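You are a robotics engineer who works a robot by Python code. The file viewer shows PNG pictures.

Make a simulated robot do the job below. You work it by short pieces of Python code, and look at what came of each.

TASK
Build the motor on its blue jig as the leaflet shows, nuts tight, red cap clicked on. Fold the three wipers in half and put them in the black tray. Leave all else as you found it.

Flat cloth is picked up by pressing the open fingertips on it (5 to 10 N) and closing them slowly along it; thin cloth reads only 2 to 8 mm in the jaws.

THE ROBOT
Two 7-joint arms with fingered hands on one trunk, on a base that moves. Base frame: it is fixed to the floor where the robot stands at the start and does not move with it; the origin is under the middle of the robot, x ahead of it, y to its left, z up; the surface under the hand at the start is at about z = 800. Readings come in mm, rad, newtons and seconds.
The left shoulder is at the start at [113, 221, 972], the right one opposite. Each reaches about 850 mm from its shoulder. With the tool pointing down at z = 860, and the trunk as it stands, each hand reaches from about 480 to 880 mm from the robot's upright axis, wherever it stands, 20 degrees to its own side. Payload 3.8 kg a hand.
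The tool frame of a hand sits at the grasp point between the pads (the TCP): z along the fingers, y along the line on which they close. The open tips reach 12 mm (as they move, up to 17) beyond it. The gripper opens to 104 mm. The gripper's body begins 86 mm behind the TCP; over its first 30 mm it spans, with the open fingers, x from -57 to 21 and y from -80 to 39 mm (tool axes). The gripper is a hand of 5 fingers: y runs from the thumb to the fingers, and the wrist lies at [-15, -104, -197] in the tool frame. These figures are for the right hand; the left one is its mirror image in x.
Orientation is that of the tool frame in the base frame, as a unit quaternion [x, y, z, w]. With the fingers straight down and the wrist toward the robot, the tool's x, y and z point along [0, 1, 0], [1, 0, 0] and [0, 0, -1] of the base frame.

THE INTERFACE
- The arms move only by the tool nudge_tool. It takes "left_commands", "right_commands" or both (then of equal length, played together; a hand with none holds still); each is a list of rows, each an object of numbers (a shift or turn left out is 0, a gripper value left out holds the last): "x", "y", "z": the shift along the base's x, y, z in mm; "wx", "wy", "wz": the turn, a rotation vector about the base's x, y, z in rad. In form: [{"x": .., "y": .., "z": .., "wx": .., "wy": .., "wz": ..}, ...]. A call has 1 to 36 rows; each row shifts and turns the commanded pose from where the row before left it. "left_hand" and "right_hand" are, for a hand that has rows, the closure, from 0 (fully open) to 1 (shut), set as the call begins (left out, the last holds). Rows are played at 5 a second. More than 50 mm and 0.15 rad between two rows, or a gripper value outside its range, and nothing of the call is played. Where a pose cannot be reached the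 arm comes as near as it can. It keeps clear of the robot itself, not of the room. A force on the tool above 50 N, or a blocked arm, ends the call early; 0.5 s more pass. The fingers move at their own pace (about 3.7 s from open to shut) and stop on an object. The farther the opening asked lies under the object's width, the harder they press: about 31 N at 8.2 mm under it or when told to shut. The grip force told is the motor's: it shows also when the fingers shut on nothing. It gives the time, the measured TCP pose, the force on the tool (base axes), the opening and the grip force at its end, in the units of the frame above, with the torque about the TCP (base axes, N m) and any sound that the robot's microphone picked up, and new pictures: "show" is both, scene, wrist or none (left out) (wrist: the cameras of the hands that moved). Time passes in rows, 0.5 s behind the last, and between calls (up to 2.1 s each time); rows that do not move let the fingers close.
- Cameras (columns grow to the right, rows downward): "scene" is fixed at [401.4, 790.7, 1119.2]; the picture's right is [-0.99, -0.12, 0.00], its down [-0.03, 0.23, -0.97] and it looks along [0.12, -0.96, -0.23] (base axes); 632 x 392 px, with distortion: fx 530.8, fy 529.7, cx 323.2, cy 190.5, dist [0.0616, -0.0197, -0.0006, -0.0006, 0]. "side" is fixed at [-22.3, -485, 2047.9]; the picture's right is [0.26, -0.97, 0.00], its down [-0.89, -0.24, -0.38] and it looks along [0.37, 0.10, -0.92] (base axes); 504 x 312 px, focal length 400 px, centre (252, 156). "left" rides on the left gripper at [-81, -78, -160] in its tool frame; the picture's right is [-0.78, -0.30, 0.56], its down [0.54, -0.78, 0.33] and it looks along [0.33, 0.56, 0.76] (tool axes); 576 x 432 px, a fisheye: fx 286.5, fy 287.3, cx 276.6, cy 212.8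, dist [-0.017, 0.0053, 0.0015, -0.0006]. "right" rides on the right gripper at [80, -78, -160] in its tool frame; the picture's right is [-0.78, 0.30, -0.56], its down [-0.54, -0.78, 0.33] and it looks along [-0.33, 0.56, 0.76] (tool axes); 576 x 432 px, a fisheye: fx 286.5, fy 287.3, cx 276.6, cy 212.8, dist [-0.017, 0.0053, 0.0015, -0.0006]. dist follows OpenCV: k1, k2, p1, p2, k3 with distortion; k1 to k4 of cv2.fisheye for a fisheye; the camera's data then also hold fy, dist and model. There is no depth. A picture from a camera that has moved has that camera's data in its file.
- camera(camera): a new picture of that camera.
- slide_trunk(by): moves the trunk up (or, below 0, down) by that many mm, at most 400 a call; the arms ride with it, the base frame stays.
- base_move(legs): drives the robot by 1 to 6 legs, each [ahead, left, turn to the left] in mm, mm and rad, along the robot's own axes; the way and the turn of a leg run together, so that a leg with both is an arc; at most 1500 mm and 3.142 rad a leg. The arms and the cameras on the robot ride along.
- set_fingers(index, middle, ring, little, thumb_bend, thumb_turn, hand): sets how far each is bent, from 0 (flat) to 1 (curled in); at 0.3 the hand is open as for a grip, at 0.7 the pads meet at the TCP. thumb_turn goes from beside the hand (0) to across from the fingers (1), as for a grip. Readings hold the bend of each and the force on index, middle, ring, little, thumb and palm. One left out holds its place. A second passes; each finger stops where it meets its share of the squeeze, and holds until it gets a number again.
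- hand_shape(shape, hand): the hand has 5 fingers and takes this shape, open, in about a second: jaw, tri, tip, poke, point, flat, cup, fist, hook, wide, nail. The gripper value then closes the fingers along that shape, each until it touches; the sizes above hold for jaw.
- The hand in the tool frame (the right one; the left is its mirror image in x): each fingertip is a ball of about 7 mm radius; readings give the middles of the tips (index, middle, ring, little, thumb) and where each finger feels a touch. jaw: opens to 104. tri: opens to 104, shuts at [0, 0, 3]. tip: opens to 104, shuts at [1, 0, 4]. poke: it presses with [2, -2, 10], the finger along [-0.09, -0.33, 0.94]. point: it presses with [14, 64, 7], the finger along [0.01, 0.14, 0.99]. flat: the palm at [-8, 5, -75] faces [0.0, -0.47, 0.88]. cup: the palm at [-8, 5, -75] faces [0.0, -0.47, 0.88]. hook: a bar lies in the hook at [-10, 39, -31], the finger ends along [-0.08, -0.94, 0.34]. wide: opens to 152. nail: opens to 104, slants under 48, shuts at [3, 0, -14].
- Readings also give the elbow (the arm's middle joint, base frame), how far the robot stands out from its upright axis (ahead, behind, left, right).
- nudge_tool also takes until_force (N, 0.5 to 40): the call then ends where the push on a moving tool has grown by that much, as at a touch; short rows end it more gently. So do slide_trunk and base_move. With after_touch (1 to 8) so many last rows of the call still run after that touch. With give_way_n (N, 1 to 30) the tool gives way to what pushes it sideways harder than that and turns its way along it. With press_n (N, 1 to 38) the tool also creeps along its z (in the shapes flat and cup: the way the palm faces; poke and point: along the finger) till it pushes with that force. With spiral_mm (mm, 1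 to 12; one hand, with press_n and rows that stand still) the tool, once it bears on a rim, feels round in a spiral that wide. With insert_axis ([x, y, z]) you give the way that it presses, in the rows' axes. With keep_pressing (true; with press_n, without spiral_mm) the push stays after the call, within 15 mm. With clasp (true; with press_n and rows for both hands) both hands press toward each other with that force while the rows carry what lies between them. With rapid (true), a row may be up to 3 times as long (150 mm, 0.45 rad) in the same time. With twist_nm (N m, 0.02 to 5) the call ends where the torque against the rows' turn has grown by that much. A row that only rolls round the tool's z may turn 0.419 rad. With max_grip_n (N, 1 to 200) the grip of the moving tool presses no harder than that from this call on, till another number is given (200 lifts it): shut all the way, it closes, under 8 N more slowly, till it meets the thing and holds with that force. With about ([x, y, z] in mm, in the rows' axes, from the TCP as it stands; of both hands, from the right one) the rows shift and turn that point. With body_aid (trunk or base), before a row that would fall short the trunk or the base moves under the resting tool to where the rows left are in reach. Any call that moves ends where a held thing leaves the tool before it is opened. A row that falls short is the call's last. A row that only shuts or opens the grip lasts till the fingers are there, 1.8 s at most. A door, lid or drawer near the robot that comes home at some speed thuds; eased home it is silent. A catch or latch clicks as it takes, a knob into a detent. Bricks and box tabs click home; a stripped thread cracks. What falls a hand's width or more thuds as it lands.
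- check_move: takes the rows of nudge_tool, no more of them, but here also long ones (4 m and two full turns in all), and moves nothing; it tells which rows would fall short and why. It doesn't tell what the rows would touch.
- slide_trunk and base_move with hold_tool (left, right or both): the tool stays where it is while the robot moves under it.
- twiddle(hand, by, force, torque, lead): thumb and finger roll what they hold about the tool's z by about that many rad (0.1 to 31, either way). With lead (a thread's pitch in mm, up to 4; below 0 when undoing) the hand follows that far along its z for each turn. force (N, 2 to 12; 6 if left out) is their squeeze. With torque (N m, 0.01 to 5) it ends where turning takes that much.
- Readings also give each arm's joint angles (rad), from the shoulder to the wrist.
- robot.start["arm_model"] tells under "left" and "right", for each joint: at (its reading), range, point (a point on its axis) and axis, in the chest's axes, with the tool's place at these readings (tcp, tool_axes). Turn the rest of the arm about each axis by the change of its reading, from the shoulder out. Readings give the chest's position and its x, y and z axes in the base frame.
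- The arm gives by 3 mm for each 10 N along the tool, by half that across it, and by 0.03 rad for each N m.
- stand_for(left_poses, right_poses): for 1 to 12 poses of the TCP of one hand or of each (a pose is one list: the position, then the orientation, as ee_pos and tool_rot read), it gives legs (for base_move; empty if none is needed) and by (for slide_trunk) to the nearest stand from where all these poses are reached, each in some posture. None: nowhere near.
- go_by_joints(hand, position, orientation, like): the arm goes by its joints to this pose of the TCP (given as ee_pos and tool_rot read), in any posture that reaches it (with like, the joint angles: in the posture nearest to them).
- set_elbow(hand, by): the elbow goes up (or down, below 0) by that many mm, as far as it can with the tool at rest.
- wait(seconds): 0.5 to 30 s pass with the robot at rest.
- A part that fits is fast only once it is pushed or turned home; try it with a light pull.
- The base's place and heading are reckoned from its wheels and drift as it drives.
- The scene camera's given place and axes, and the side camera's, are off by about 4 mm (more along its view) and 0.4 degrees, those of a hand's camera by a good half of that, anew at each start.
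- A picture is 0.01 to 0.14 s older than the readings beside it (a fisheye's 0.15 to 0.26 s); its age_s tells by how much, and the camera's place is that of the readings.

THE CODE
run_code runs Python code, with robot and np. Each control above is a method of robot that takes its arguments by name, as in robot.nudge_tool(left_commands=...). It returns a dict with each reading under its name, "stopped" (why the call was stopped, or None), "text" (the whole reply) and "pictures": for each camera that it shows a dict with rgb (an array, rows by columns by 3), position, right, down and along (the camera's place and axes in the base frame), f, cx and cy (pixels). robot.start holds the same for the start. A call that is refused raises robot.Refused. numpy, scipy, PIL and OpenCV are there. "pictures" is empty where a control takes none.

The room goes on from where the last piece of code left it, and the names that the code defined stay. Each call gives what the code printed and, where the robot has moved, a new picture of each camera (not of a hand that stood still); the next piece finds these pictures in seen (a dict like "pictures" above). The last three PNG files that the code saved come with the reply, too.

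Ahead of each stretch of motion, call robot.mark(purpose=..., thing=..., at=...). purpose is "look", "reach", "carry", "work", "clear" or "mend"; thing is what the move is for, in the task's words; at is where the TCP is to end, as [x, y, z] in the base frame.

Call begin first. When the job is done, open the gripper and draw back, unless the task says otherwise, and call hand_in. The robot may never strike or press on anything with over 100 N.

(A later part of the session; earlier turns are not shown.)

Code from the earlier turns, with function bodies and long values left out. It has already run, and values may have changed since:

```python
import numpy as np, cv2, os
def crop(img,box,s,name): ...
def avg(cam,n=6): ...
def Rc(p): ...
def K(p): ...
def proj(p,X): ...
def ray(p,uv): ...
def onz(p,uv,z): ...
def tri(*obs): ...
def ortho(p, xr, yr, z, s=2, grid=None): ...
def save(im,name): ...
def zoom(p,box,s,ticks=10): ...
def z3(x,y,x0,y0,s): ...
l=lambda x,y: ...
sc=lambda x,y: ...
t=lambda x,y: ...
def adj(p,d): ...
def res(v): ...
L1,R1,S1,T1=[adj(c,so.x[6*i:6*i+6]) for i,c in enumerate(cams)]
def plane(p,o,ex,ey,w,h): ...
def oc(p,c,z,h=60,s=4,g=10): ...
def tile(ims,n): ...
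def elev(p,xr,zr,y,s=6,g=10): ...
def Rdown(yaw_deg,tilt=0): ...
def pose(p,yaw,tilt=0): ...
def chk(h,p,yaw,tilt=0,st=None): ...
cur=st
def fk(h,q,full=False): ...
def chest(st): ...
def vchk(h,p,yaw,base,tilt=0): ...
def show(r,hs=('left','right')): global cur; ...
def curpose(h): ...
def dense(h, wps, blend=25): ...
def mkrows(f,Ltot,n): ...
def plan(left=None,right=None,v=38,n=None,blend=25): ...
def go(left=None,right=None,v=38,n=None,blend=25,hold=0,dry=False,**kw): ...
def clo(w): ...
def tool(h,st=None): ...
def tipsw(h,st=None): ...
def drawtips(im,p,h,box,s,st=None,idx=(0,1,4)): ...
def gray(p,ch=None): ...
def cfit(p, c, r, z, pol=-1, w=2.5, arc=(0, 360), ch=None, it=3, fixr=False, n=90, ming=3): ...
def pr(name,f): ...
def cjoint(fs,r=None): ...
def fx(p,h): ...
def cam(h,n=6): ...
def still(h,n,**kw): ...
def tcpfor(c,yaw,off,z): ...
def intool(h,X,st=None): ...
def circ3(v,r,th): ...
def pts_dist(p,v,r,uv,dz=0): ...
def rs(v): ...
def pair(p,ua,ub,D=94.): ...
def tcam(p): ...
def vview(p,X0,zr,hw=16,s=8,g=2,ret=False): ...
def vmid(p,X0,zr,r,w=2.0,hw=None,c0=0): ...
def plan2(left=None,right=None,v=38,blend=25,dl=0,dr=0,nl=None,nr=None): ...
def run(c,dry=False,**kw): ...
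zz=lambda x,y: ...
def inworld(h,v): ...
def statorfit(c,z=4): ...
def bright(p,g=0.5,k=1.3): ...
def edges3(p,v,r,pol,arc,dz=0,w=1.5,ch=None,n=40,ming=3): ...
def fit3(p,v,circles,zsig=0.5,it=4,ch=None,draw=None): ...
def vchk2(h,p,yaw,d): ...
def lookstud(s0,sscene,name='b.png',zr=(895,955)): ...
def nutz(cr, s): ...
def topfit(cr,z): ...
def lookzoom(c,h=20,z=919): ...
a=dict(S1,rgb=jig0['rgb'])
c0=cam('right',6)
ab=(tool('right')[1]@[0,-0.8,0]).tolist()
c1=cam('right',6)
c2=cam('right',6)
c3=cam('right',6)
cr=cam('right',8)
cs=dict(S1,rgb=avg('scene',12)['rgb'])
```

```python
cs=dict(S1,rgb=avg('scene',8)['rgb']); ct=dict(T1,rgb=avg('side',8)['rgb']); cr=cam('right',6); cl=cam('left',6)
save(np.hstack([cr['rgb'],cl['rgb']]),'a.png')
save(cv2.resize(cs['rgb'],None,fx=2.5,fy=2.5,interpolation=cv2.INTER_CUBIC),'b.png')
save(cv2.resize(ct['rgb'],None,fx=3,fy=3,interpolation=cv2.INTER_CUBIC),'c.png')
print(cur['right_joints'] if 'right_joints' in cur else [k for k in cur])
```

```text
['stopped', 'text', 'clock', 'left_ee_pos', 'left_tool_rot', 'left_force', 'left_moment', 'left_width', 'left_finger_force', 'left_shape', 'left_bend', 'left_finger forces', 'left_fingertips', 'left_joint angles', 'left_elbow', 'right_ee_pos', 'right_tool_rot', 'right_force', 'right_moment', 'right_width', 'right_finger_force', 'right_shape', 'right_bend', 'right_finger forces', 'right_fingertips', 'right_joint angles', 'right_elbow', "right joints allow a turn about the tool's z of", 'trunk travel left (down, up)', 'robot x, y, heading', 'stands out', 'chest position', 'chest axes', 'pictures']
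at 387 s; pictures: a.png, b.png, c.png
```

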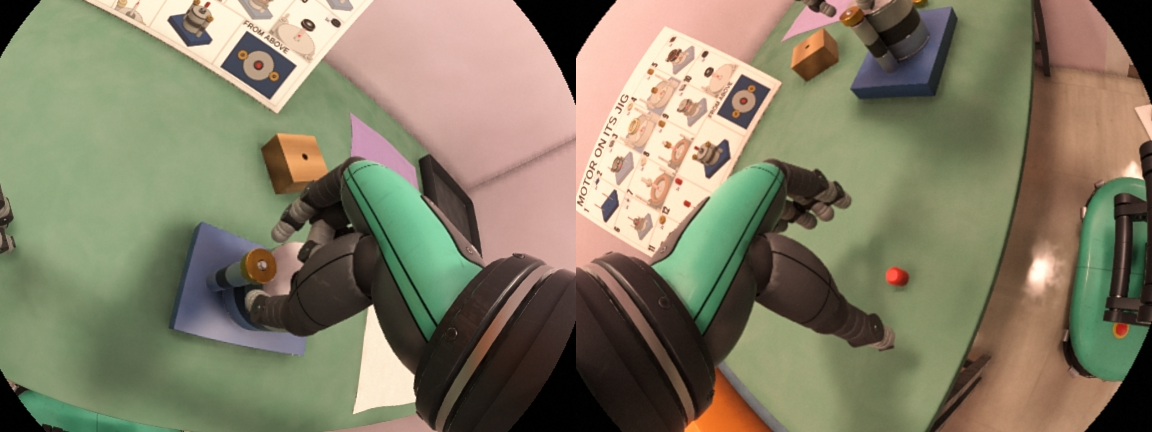

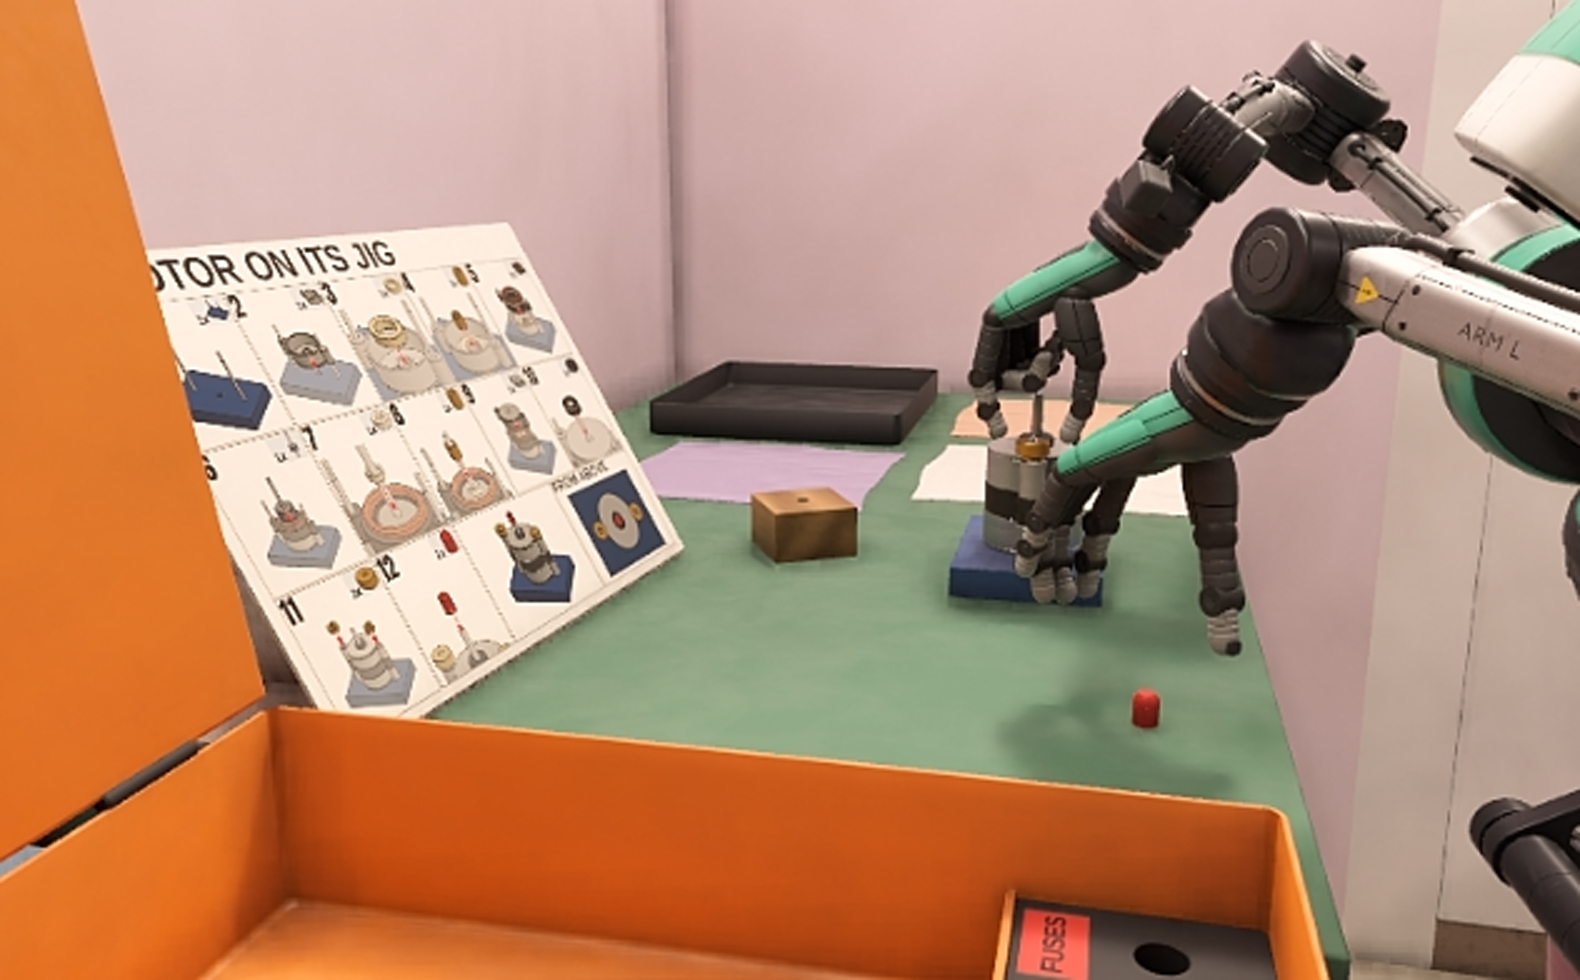

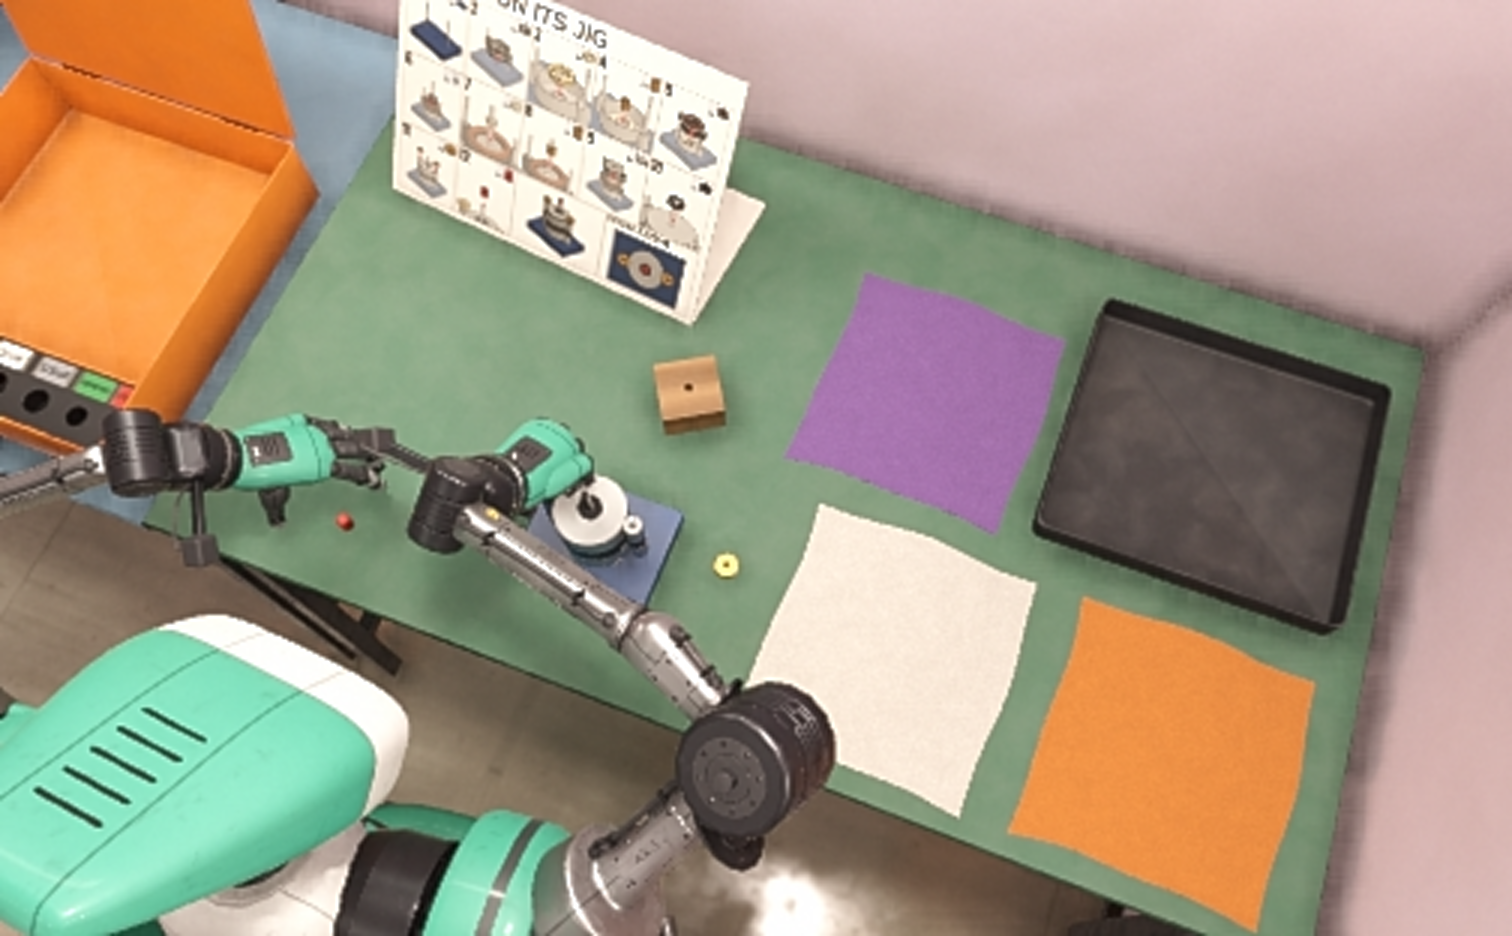

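```python
print(onz(ct,(726/3-1/3,565/3-1/3),814))
robot.mark(purpose='reach',thing='second nut',at=[353,-357,815])
YB=15
pB=tcpfor((353,-357),YB,(0.7,-1.06),848)
go(right=[((354.6,-172,982),-12),((353,-335,982),10),(pB+[0,0,50],YB),(pB,YB)],v=42,blend=30,right_hand=clo(38))
cr=cam('right',8); ct=dict(T1,rgb=avg('side',6)['rgb'])
save(np.hstack([cr['rgb'],oc(cr,(353,-357),815,27,8,5)]),'a.png')
```

```text
[ 353.42467454 -350.92458616  814.        ]
t 389.6 stopped: None
right [ 355.  -357.4  847.9] yaw 14.5 z [ 0.001  0.002 -1.   ] F [-0.3, 0.0, 0.0] M [0.0, -0.05, -0.01] w 39.1 g 0.1 [0.1, 0.0, 0.1, 0.0, 0.0, 0.1]
  | right joints allow a turn about the tool's z of: [2.618, -3.316]
at 390 s; pictures: scene, right, side, a.png
```

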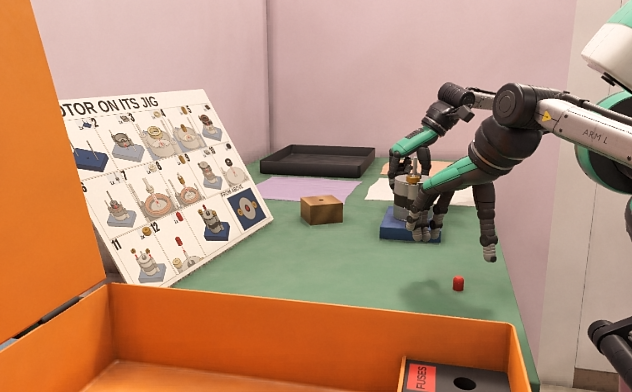

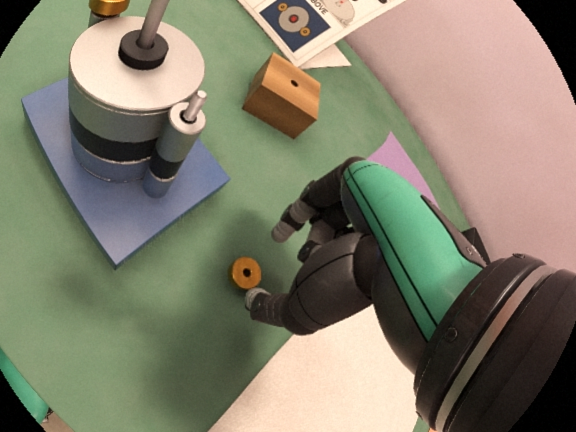

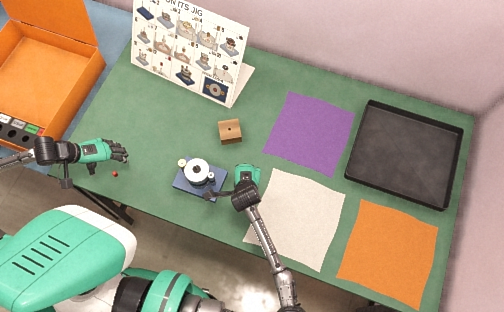

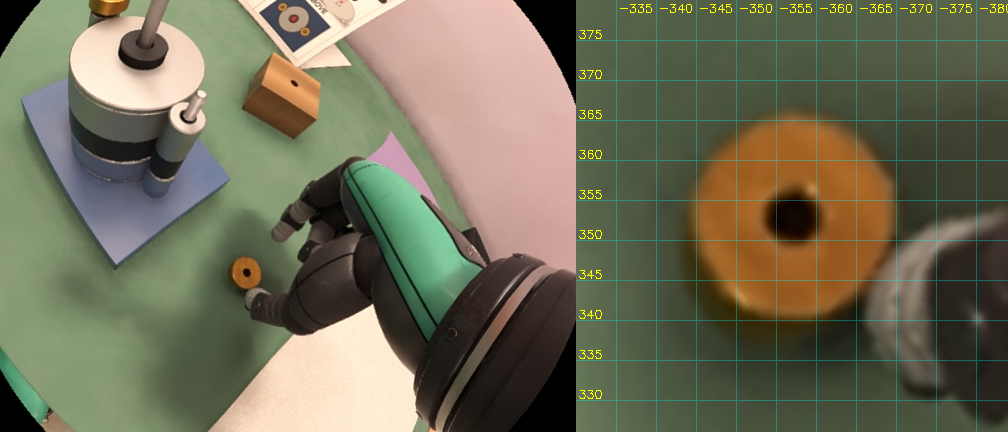

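```python
crB0=cr
pB=tcpfor((353,-357.2),YB,(0.7,-1.06),815)
p0=tool('right')[0]
rows=[{'x':pB[0]-p0[0],'y':pB[1]-p0[1],'z':-16},{'z':-9},{'z':-4},{'z':-2},{'z':-2},{'z':-1.5}]
show(robot.nudge_tool(right_commands=rows,until_force=2.5),['right'])
print(tipsw('right').round(1))
cr=cam('right',6)
save(np.hstack([cr['rgb'],oc(cr,(353,-357),815,27,8,5)]),'a.png')
```

```text
t 391.8 stopped: None
right [ 354.1 -357.7  812.8] yaw 14.5 z [ 0.  0. -1.] F [-0.2, -0.2, 0.5] M [0.01, 0.0, 0.0] w 39.1 g 0.1 [0.1, 0.0, 0.0, 0.1, 0.4, 0.1]
  | right_touch: [-, -, -, -, [3.2, -30.2, 11.7]]
  | right joints allow a turn about the tool's z of: [2.618, -3.316]
[[ 379.8 -350.8  809. ]
 [ 352.4 -367.6  860.1]
 [ 354.5 -383.6  869.4]
 [ 355.3 -395.   874.9]
 [ 329.1 -363.8  809.8]]
at 392 s; pictures: scene, right, side, a.png
```

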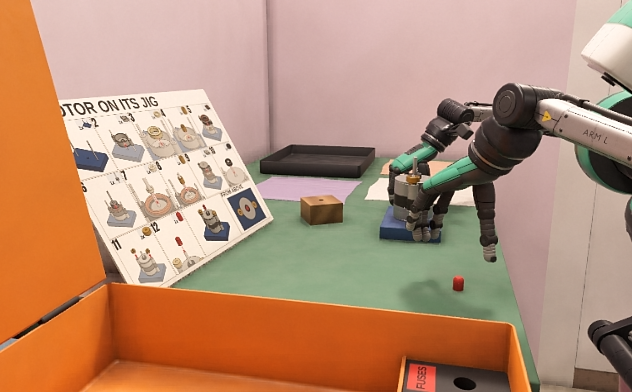

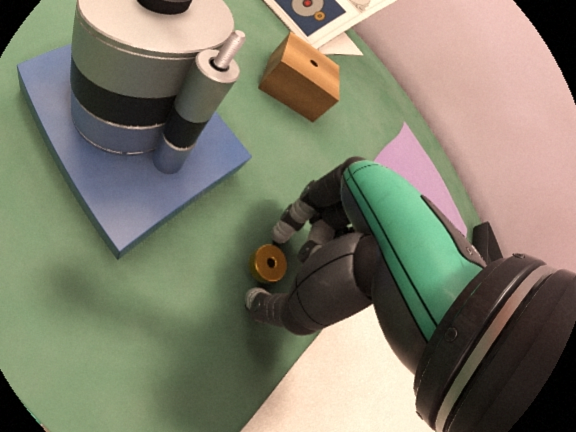

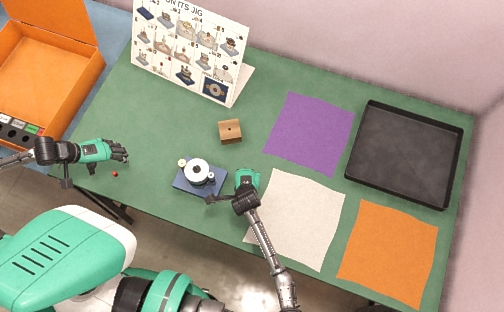

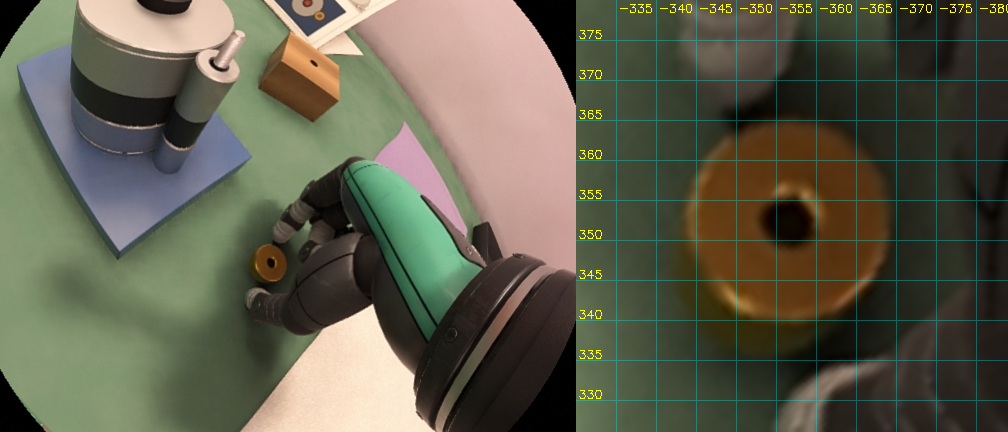

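```python
crB1=cr
show(robot.nudge_tool(right_commands=[{'z':0.5}]+[{'x':0}]*7,right_hand=clo(12),max_grip_n=7),['right'])
cr=cam('right',6)
p0,R0=tool('right')
save(np.hstack([cr['rgb'],oc(cr,p0[:2],p0[2],27,8,5)]),'a.png')
```

```text
t 394.0 stopped: None
right [ 354.4 -357.9  813.6] yaw 14.5 z [ 0.  0. -1.] F [-0.2, -0.1, 0.1] M [0.0, -0.01, 0.0] w 25.2 g 7.0 [4.8, 0.1, 0.0, 0.1, 4.8, 0.0]
  | left_mean force: [-0.41, 0.15, 0.18]
  | right_mean force: [-0.27, -0.01, 0.02]
  | right_touch: [[1.2, 12.6, 2.4], -, -, -, [-0.5, -12.3, 2.3]]
  | right joints allow a turn about the tool's z of: [2.618, -3.316]
at 394 s; pictures: scene, right, side, a.png
```

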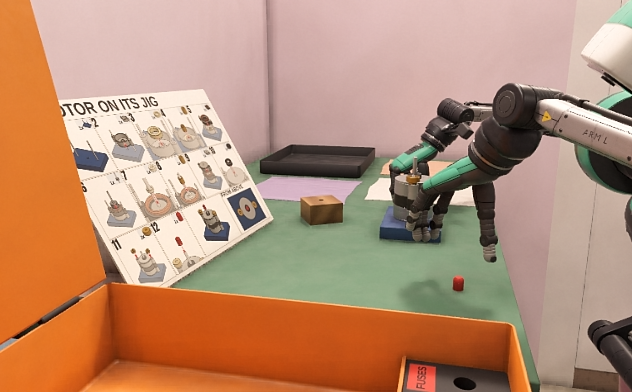

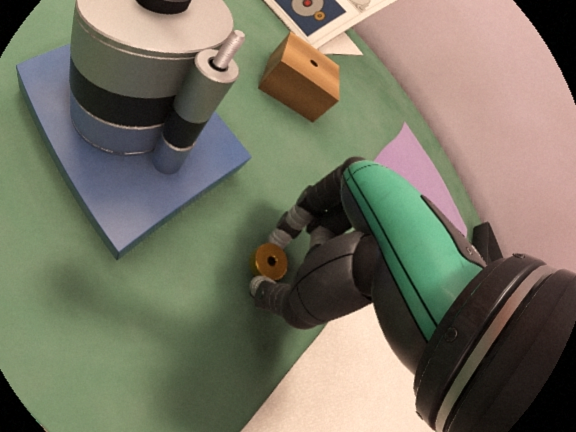

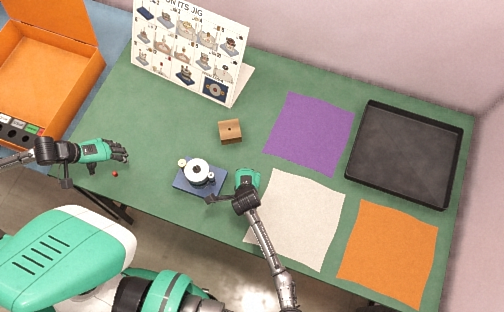

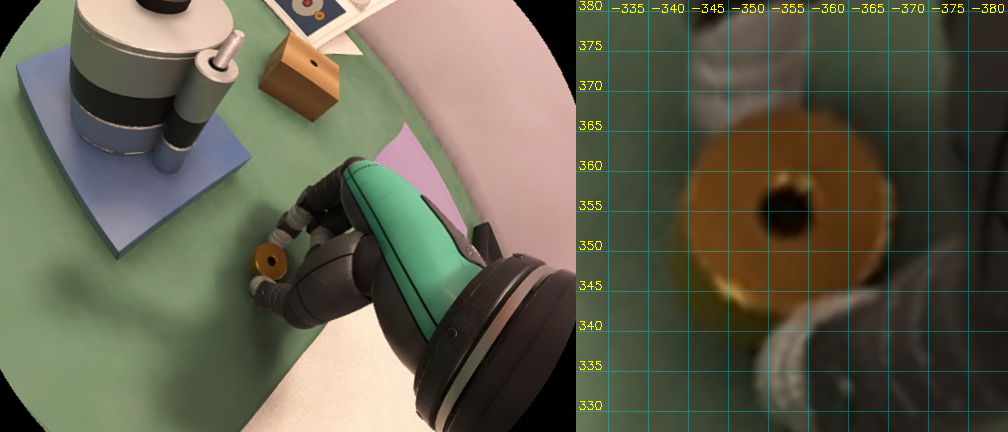

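```python
f=pr('hole',cfit(cr,(355.2,-357.1),3.3,p0[2],pol=1,w=1.5)); 
offB=intool('right',f['c']); print(offB)
for c_ in (crB0,crB1):
    print(vmid(c_,(343,-264),(909,919),3.0,w=1.5,hw=8), c_['position'].round(1))
save(np.hstack([vview(crB0,(343,-264),(890,930),16,10),vview(crB1,(343,-264),(890,930),16,10),oc(crB0,(343,-264),905,20,10,5),oc(crB1,(343,-264),905,20,10,5)]),'a.png')
pS=tcpfor((343,-264),YB,offB[:2],942)
robot.mark(purpose='carry',thing='second nut',at=[float(pS[0]),float(pS[1]),922])
go(right=[((p0[0],p0[1],850),YB),((p0[0]-3,p0[1]+15,952),YB),(pS+[0,0,10],YB),(pS,YB)],v=36,blend=25)
cr,cs=lookstud((343,-264),(343,-258.4))
```

```text
hole (array([ 354.82, -357.12,  813.6 ]), 'r 3.29 rms 0.10 n 90')
[0.65 0.61 0.  ]
(np.float64(-0.16), np.float64(1.65), array([ 0.4 , -0.91])) [ 258.  -301.5 1006.4]
(np.float64(-0.03), np.float64(1.37), array([ 0.4 , -0.92])) [ 257.3 -301.5  971.2]
t 396.4 stopped: None
right [ 341.7 -264.3  942.6] yaw 15.0 z [ 0.001  0.002 -1.   ] F [-0.4, 0.0, -0.4] M [0.0, -0.06, -0.02] w 21.7 g 6.4 [5.5, 0.0, 0.0, 0.1, 5.5, 0.1]
  | right_touch: [[0.8, 12.6, 4.2], -, -, -, [1.1, -10.3, 3.5]]
  | right joints allow a turn about the tool's z of: [1.745, -2.618]
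at 396 s; pictures: scene, right, side, a.png, b.png
```

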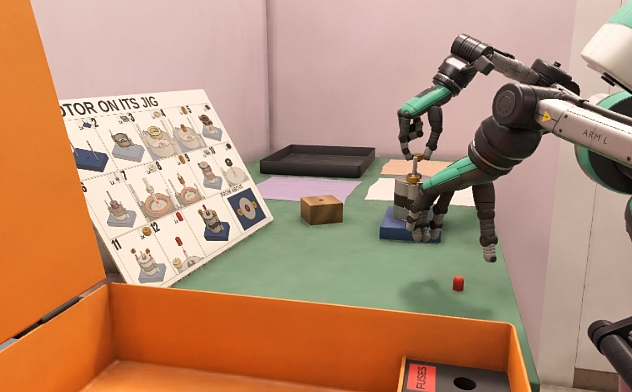

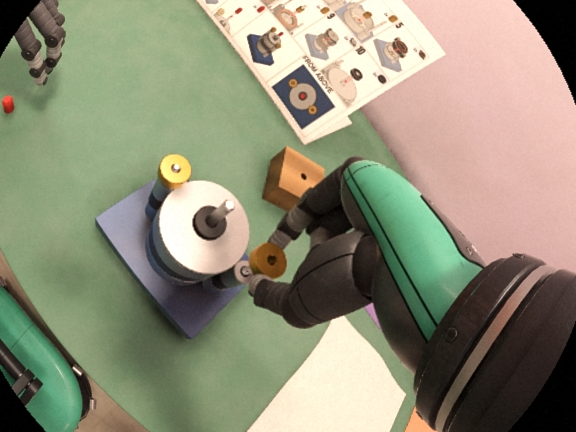

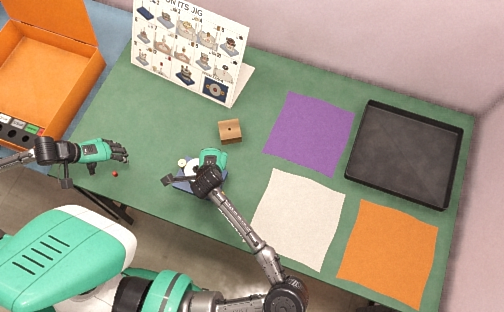

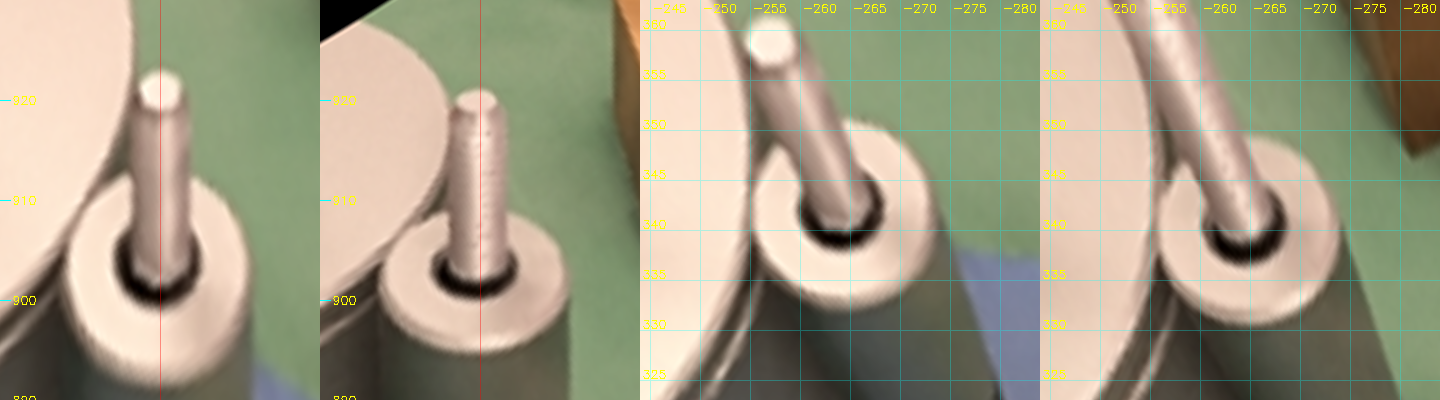

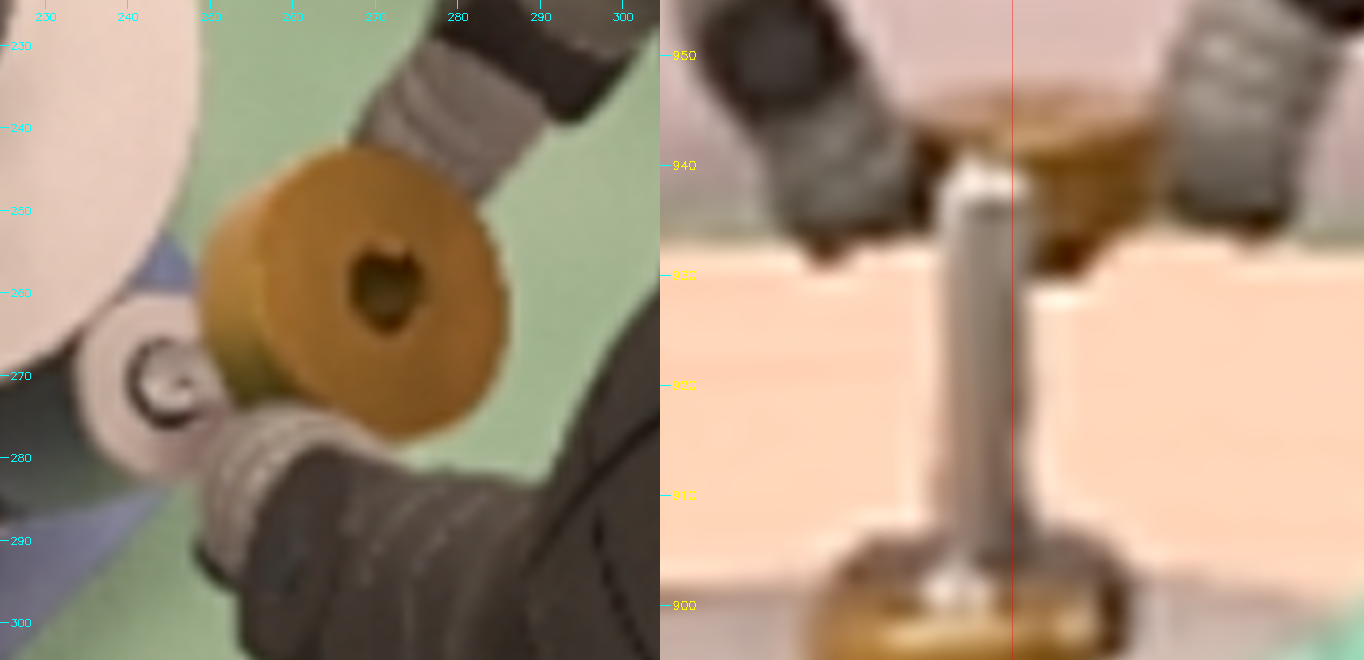

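```python
p0,R0=tool('right')
c0=inworld('right',offB)
f=pr('hole',cfit(cr,c0[:2],3.3,p0[2],pol=1,w=1.5)); print(intool('right',f['c']))
f2=pr('rim',cfit(cr,c0[:2],12.5,p0[2],pol=-1,w=1.5,arc=(200,340),ch=2 if False else None))
e1=pr('ear',cfit(cr,(343,-264),9.2,903,pol=-1,w=2.5,arc=(20,200)))
e2=pr('earhole',cfit(cr,(343,-264),4.2,903,pol=1,w=2.5,arc=(20,220)))
for c_ in (crB0,crB1):
    pr('earB',cfit(c_,(343,-264),9.2,903,pol=-1,w=2.5,arc=(140,330)))
save(np.hstack([oc(cr,c0[:2],p0[2],20,12,5),oc(cr,(343,-264),903,20,12,5),vview(cr,(343,-264),(895,955),24,8)]),'a.png')
print(vmid(cs,(343,-258.4),(936,941),12.5,w=2.5,c0=2))
print(c0, cr['position'])
```

```text
hole (array([ 342.91, -263.1 ,  942.6 ]), 'r 3.43 rms 0.14 n 76')
[0.85 1.48 0.  ]
rim (array([ 382.44, -243.07,  942.6 ]), 'r 58.28 rms 0.21 n 17')
ear (array([ 342.33, -264.03,  903.  ]), 'r 9.01 rms 0.17 n 80')
earhole (array([ 342.9 , -264.21,  903.  ]), 'r 4.63 rms 0.05 n 90')
earB (array([ 342.31, -264.52,  903.  ]), 'r 8.36 rms 0.17 n 63')
earB (array([ 342.12, -263.67,  903.  ]), 'r 9.36 rms 0.14 n 82')
(np.float64(1.34), np.float64(10.72), array([-1.  ,  0.06]))
[ 342.1216167  -263.51461076  942.60175963] [ 244.34114 -209.24014 1101.2031 ]
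at 396 s; pictures: a.png
```

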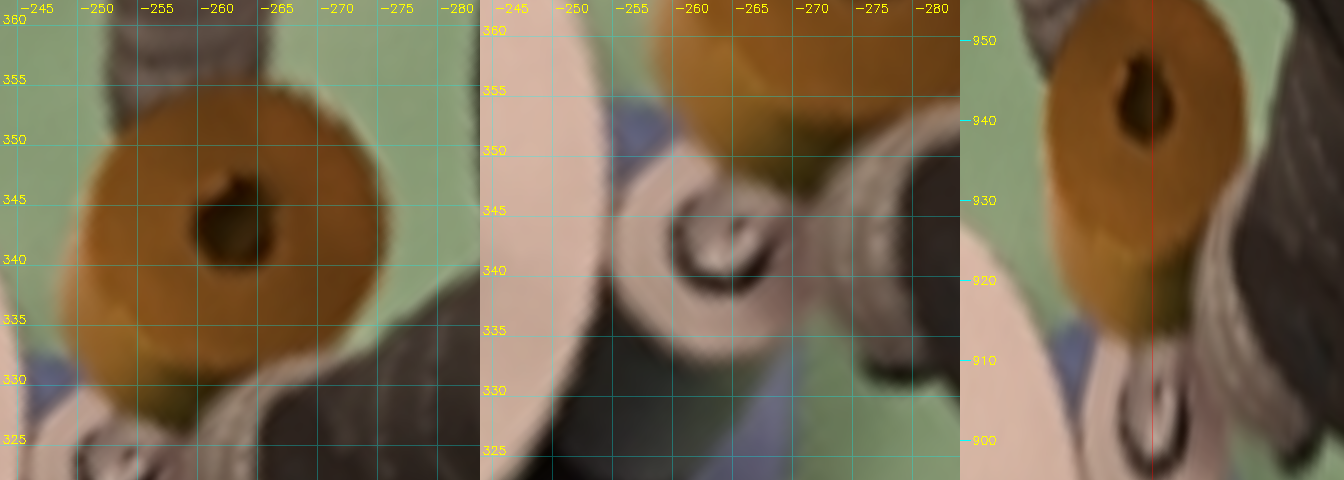

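```python
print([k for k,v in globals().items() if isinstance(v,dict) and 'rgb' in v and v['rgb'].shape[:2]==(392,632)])
s0=dict(S1,rgb=robot.start['pictures']['scene']['rgb'])
ims=[vview(bright(x,.8,1.05),(343,-258.4),(880,955),28,8) for x in (s0,S1,cs)]
save(np.hstack(ims),'a.png')
print(vmid(S1,(343,-258.4),(905,916),3,w=1.8),vmid(s0,(343,-258.4),(905,916),3,w=1.8))
```

```text
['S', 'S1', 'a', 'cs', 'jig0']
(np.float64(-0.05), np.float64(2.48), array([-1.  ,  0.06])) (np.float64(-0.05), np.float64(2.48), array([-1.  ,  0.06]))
at 396 s; pictures: a.png
```

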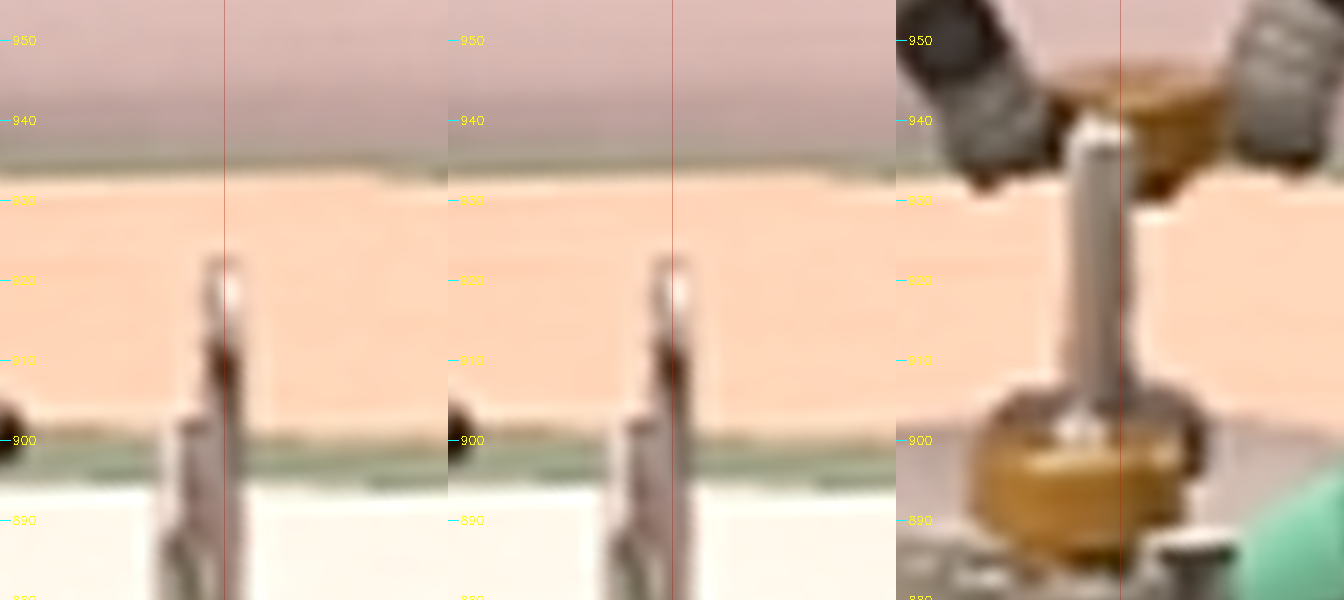

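```python
rows=[{'x':1.8,'y':-2.1,'z':-3}]+[{'z':-2}]*10
show(robot.nudge_tool(right_commands=rows,until_force=2),['right'])
cr,cs=lookstud((343,-264),(343,-258.4))
```

```text
t 399.2 stopped: stopped in row 11 (right hand): the force on the tool changed by as much as was asked; the commanded pose now lies on the row's line, as far along as the tool got
right [ 344.1 -265.9  921.5] yaw 15.1 z [ 0.001  0.002 -1.   ] F [1.6, 1.7, -3.3] M [-0.01, -0.07, -0.02] w 22.7 g 7.1 [6.6, 0.1, 0.0, 0.0, 4.6, 0.1]
  | right_touch: [[1.3, 13.4, 3.8], -, -, -, [0.0, -10.9, 2.7]]
  | right joints allow a turn about the tool's z of: [1.745, -2.618]
  | stopped in row 11 (right hand): the force on the tool changed by as much as was asked; the commanded pose now lies on the row's line, as far along as the tool got
at 400 s; pictures: scene, right, side, b.png
```

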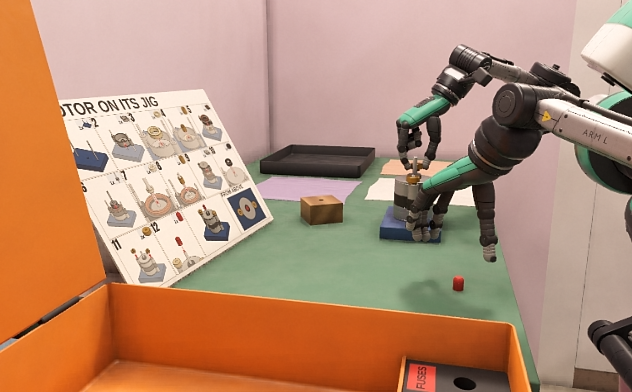

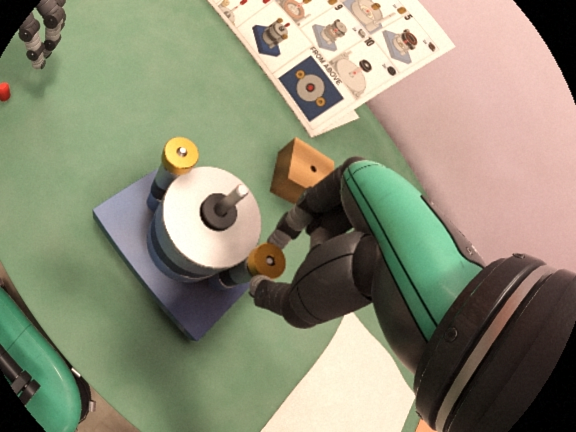

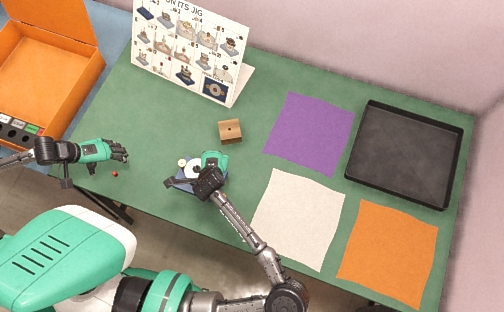

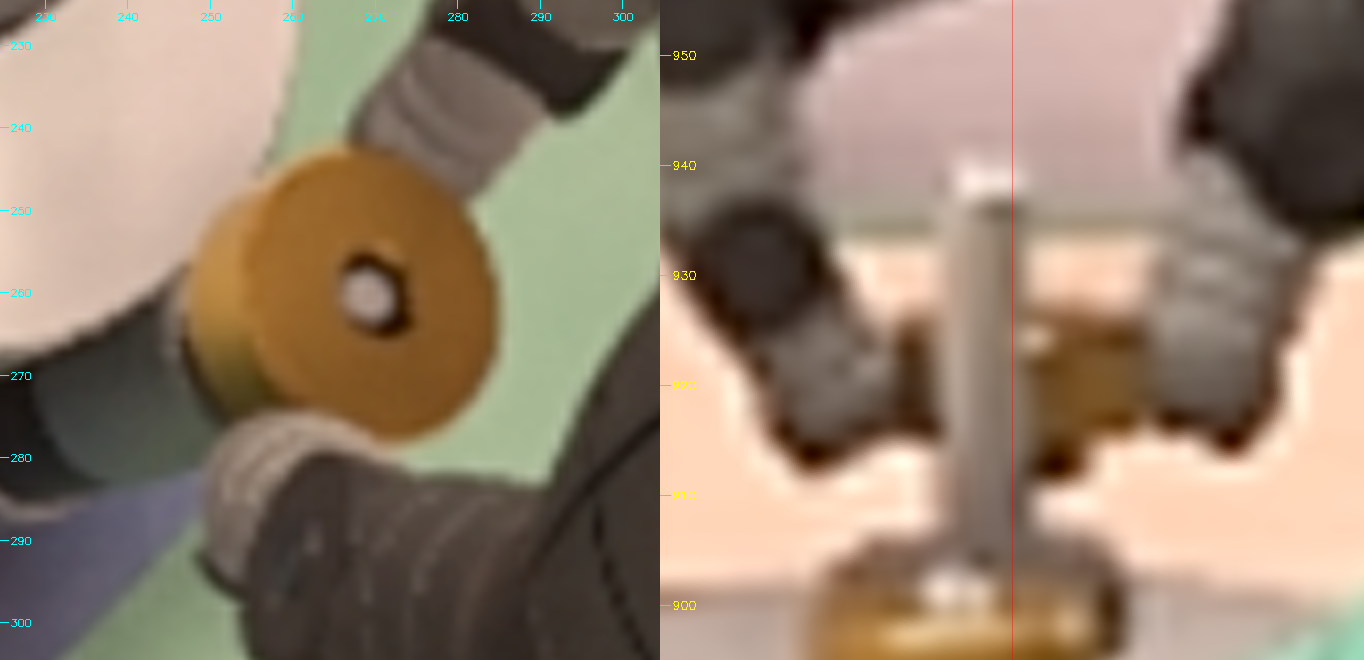

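```python
robot.mark(purpose='work',thing='second nut',at=[344.3,-265.6,917.5])
r=show(robot.twiddle(hand='right',by=31,force=7,torque=0.15,lead=1.0),['right'])
cr,cs=lookstud((343,-264),(343,-258.4))
```

```text
t 486.7 stopped: the grip shut on nothing
right [ 329.5 -253.4  919.6] yaw 31.2 z [-0.001  0.01  -1.   ] F [-2.6, 1.9, 0.2] M [0.0, -0.06, -0.02] w 0.0 g 19.9 [0.1, 0.0, 0.0, 0.0, 0.1, 0.0]
  | left_mean force: [-0.39, 0.2, 0.27]
  | right_mean force: [-1.82, 2.93, 0.36]
  | fingers rolled: 25.36
  | strokes: 31
at 487 s; pictures: scene, right, side, b.png
```

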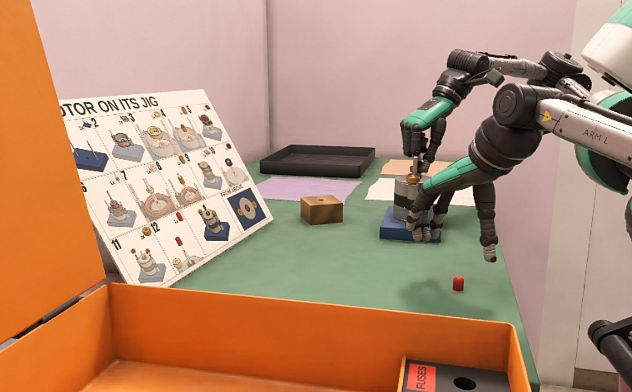

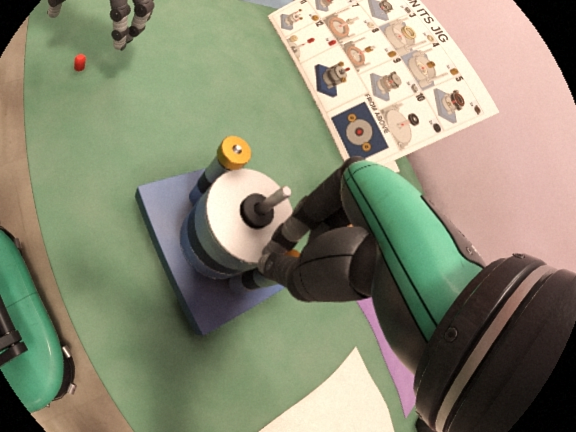

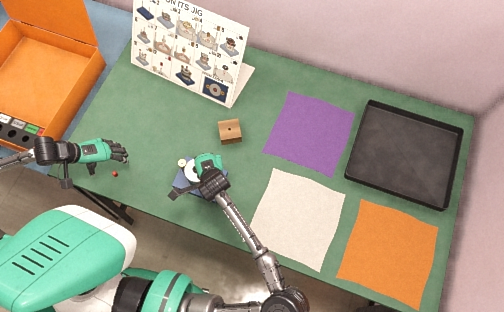

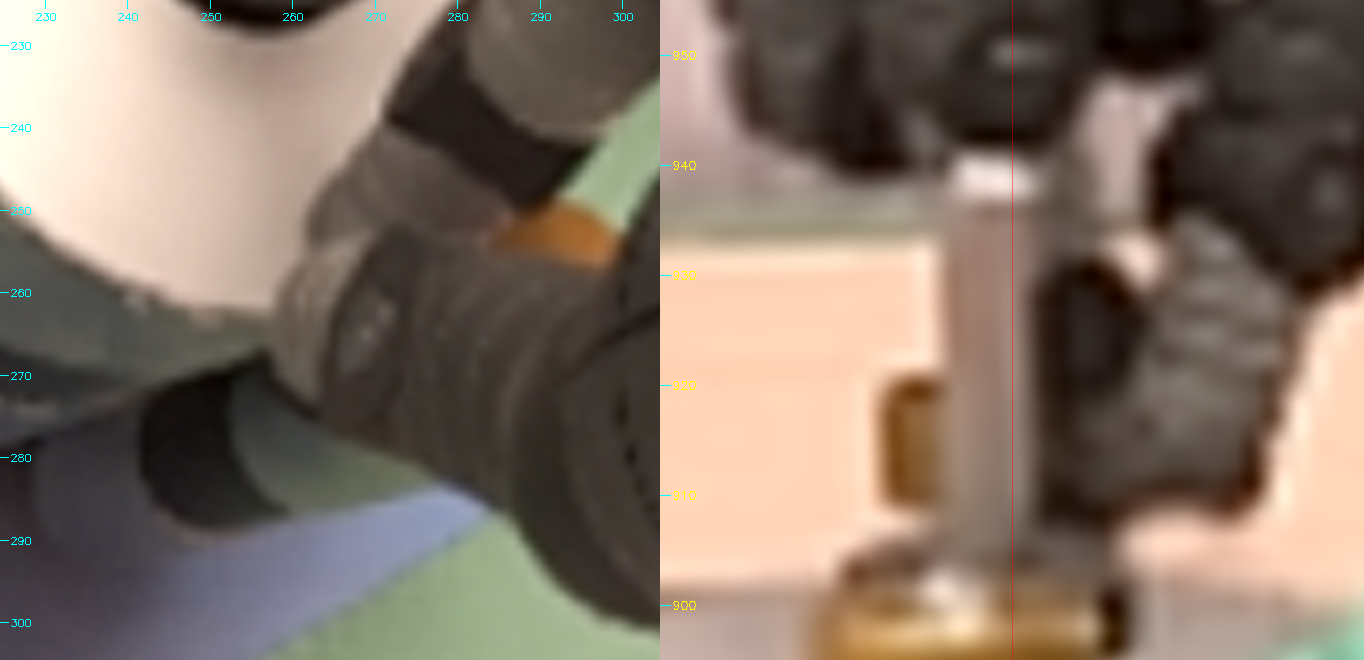

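```python
print(r['text'])
print(tipsw('right').round(1))
robot.mark(purpose='mend',thing='second nut',at=[344.3,-265.6,935])
go(right=[((328.5,-252.6,934),31),((336,-259,936),28)],v=12,blend=5,n=4)
go(right=[((344.3,-265.6,935),25)],n=8,right_hand=clo(36),max_grip_n=7)
cr,cs=lookstud((343,-264),(343,-258.4))
```

```text
clock: 486.7
left_ee_pos: [292.7, 65.1, 871.8]
left_tool_rot: [0.94, 0.342, 0.001, -0.001]
left_force: [-0.7, 0.3, 0.1]
left_mean force: [-0.39, 0.2, 0.27]
left_moment: [-0.02, -0.1, 0.05]
left_width: 92.5
left_finger_force: 0.1
left_shape: jaw
left_bend: [0.34, 0.35, 0.35, 0.35, 0.34, 0.98]
left_finger forces: [0.0, 0.0, 0.1, 0.1, 0.0, 0.0]
left_fingertips: [[-5.5, 52.9, 4.3], [11.4, 52.9, 3.8], [27.0, 54.3, 0.7], [42.8, 52.5, -16.9], [0.0, -55.9, 2.7]]
left_joint angles: [2.124, 1.267, -1.414, 2.3, 1.702, -1.145, 0.208]
left_elbow: [56.9, 419.9, 995.0]
right_ee_pos: [329.5, -253.4, 919.6]
right_tool_rot: [0.491, 0.871, 0.004, -0.003]
right_force: [-2.6, 1.9, 0.2]
right_mean force: [-1.82, 2.93, 0.36]
right_moment: [0.0, -0.06, -0.02]
right_width: 0.0
right_finger_force: 19.9
right_shape: tip
right_bend: [0.7, 0.97, 0.99, 1.0, 0.7, 1.0]
right_finger forces: [0.1, 0.0, 0.0, 0.0, 0.1, 0.0]
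right_fingertips: [[1.7, 8.3, 2.8], [-9.0, -3.5, -53.5], [-24.8, -7.3, -60.9], [-35.9, -8.1, -65.7], [-0.2, -1.2, 2.0]]
right_joint angles: [-0.028, 1.972, 0.784, 2.187, 1.855, -1.007, 0.374]
right_elbow: [15.0, -553.0, 1085.0]
trunk travel left (down, up): [-76.0, 380.0]
robot x, y, heading: [-166.6, -70.1, -0.005]
stands out: [550.0, 350.0, 560.0, 560.0]
chest position: [-93.1, -70.9, 984.8]
chest axes: [[0.9302, -0.0012, -0.367], [0.0011, 1.0, -0.0003], [0.367, -0.0002, 0.9302]]
fingers rolled: 25.36
strokes: 31
stopped: the grip shut on nothing
[[ 335.7 -247.6  916.8]
 [ 331.2 -263.4  973. ]
 [ 336.2 -279.   980.2]
 [ 341.2 -289.   984.9]
 [ 328.6 -254.2  917.6]]
t 487.6 stopped: stopped in row 3 (right hand): the held thing left the tool; the commanded pose is now the measured one
right [ 331.9 -255.4  933.2] yaw 30.4 z [ 0.  0. -1.] F [-0.4, 0.2, -0.2] M [-0.02, -0.07, -0.04] w 0.7 g 7.7 [0.0, 0.0, 0.0, 0.0, 0.0, 0.1]
  | right joints allow a turn about the tool's z of: [1.92, -2.443]
  | stopped in row 3 (right hand): the held thing left the tool; the commanded pose is now the measured one
t 489.5 stopped: None
right [ 343.7 -265.9  934.9] yaw 25.0 z [-0.004  0.    -1.   ] F [-0.1, 0.2, 0.4] M [-0.05, 0.0, -0.02] w 33.8 g 0.1 [0.0, 0.0, 0.0, 0.0, 0.0, 0.0]
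  | right joints allow a turn about the tool's z of: [1.92, -2.443]
at 490 s; pictures: scene, right, side, b.png
```

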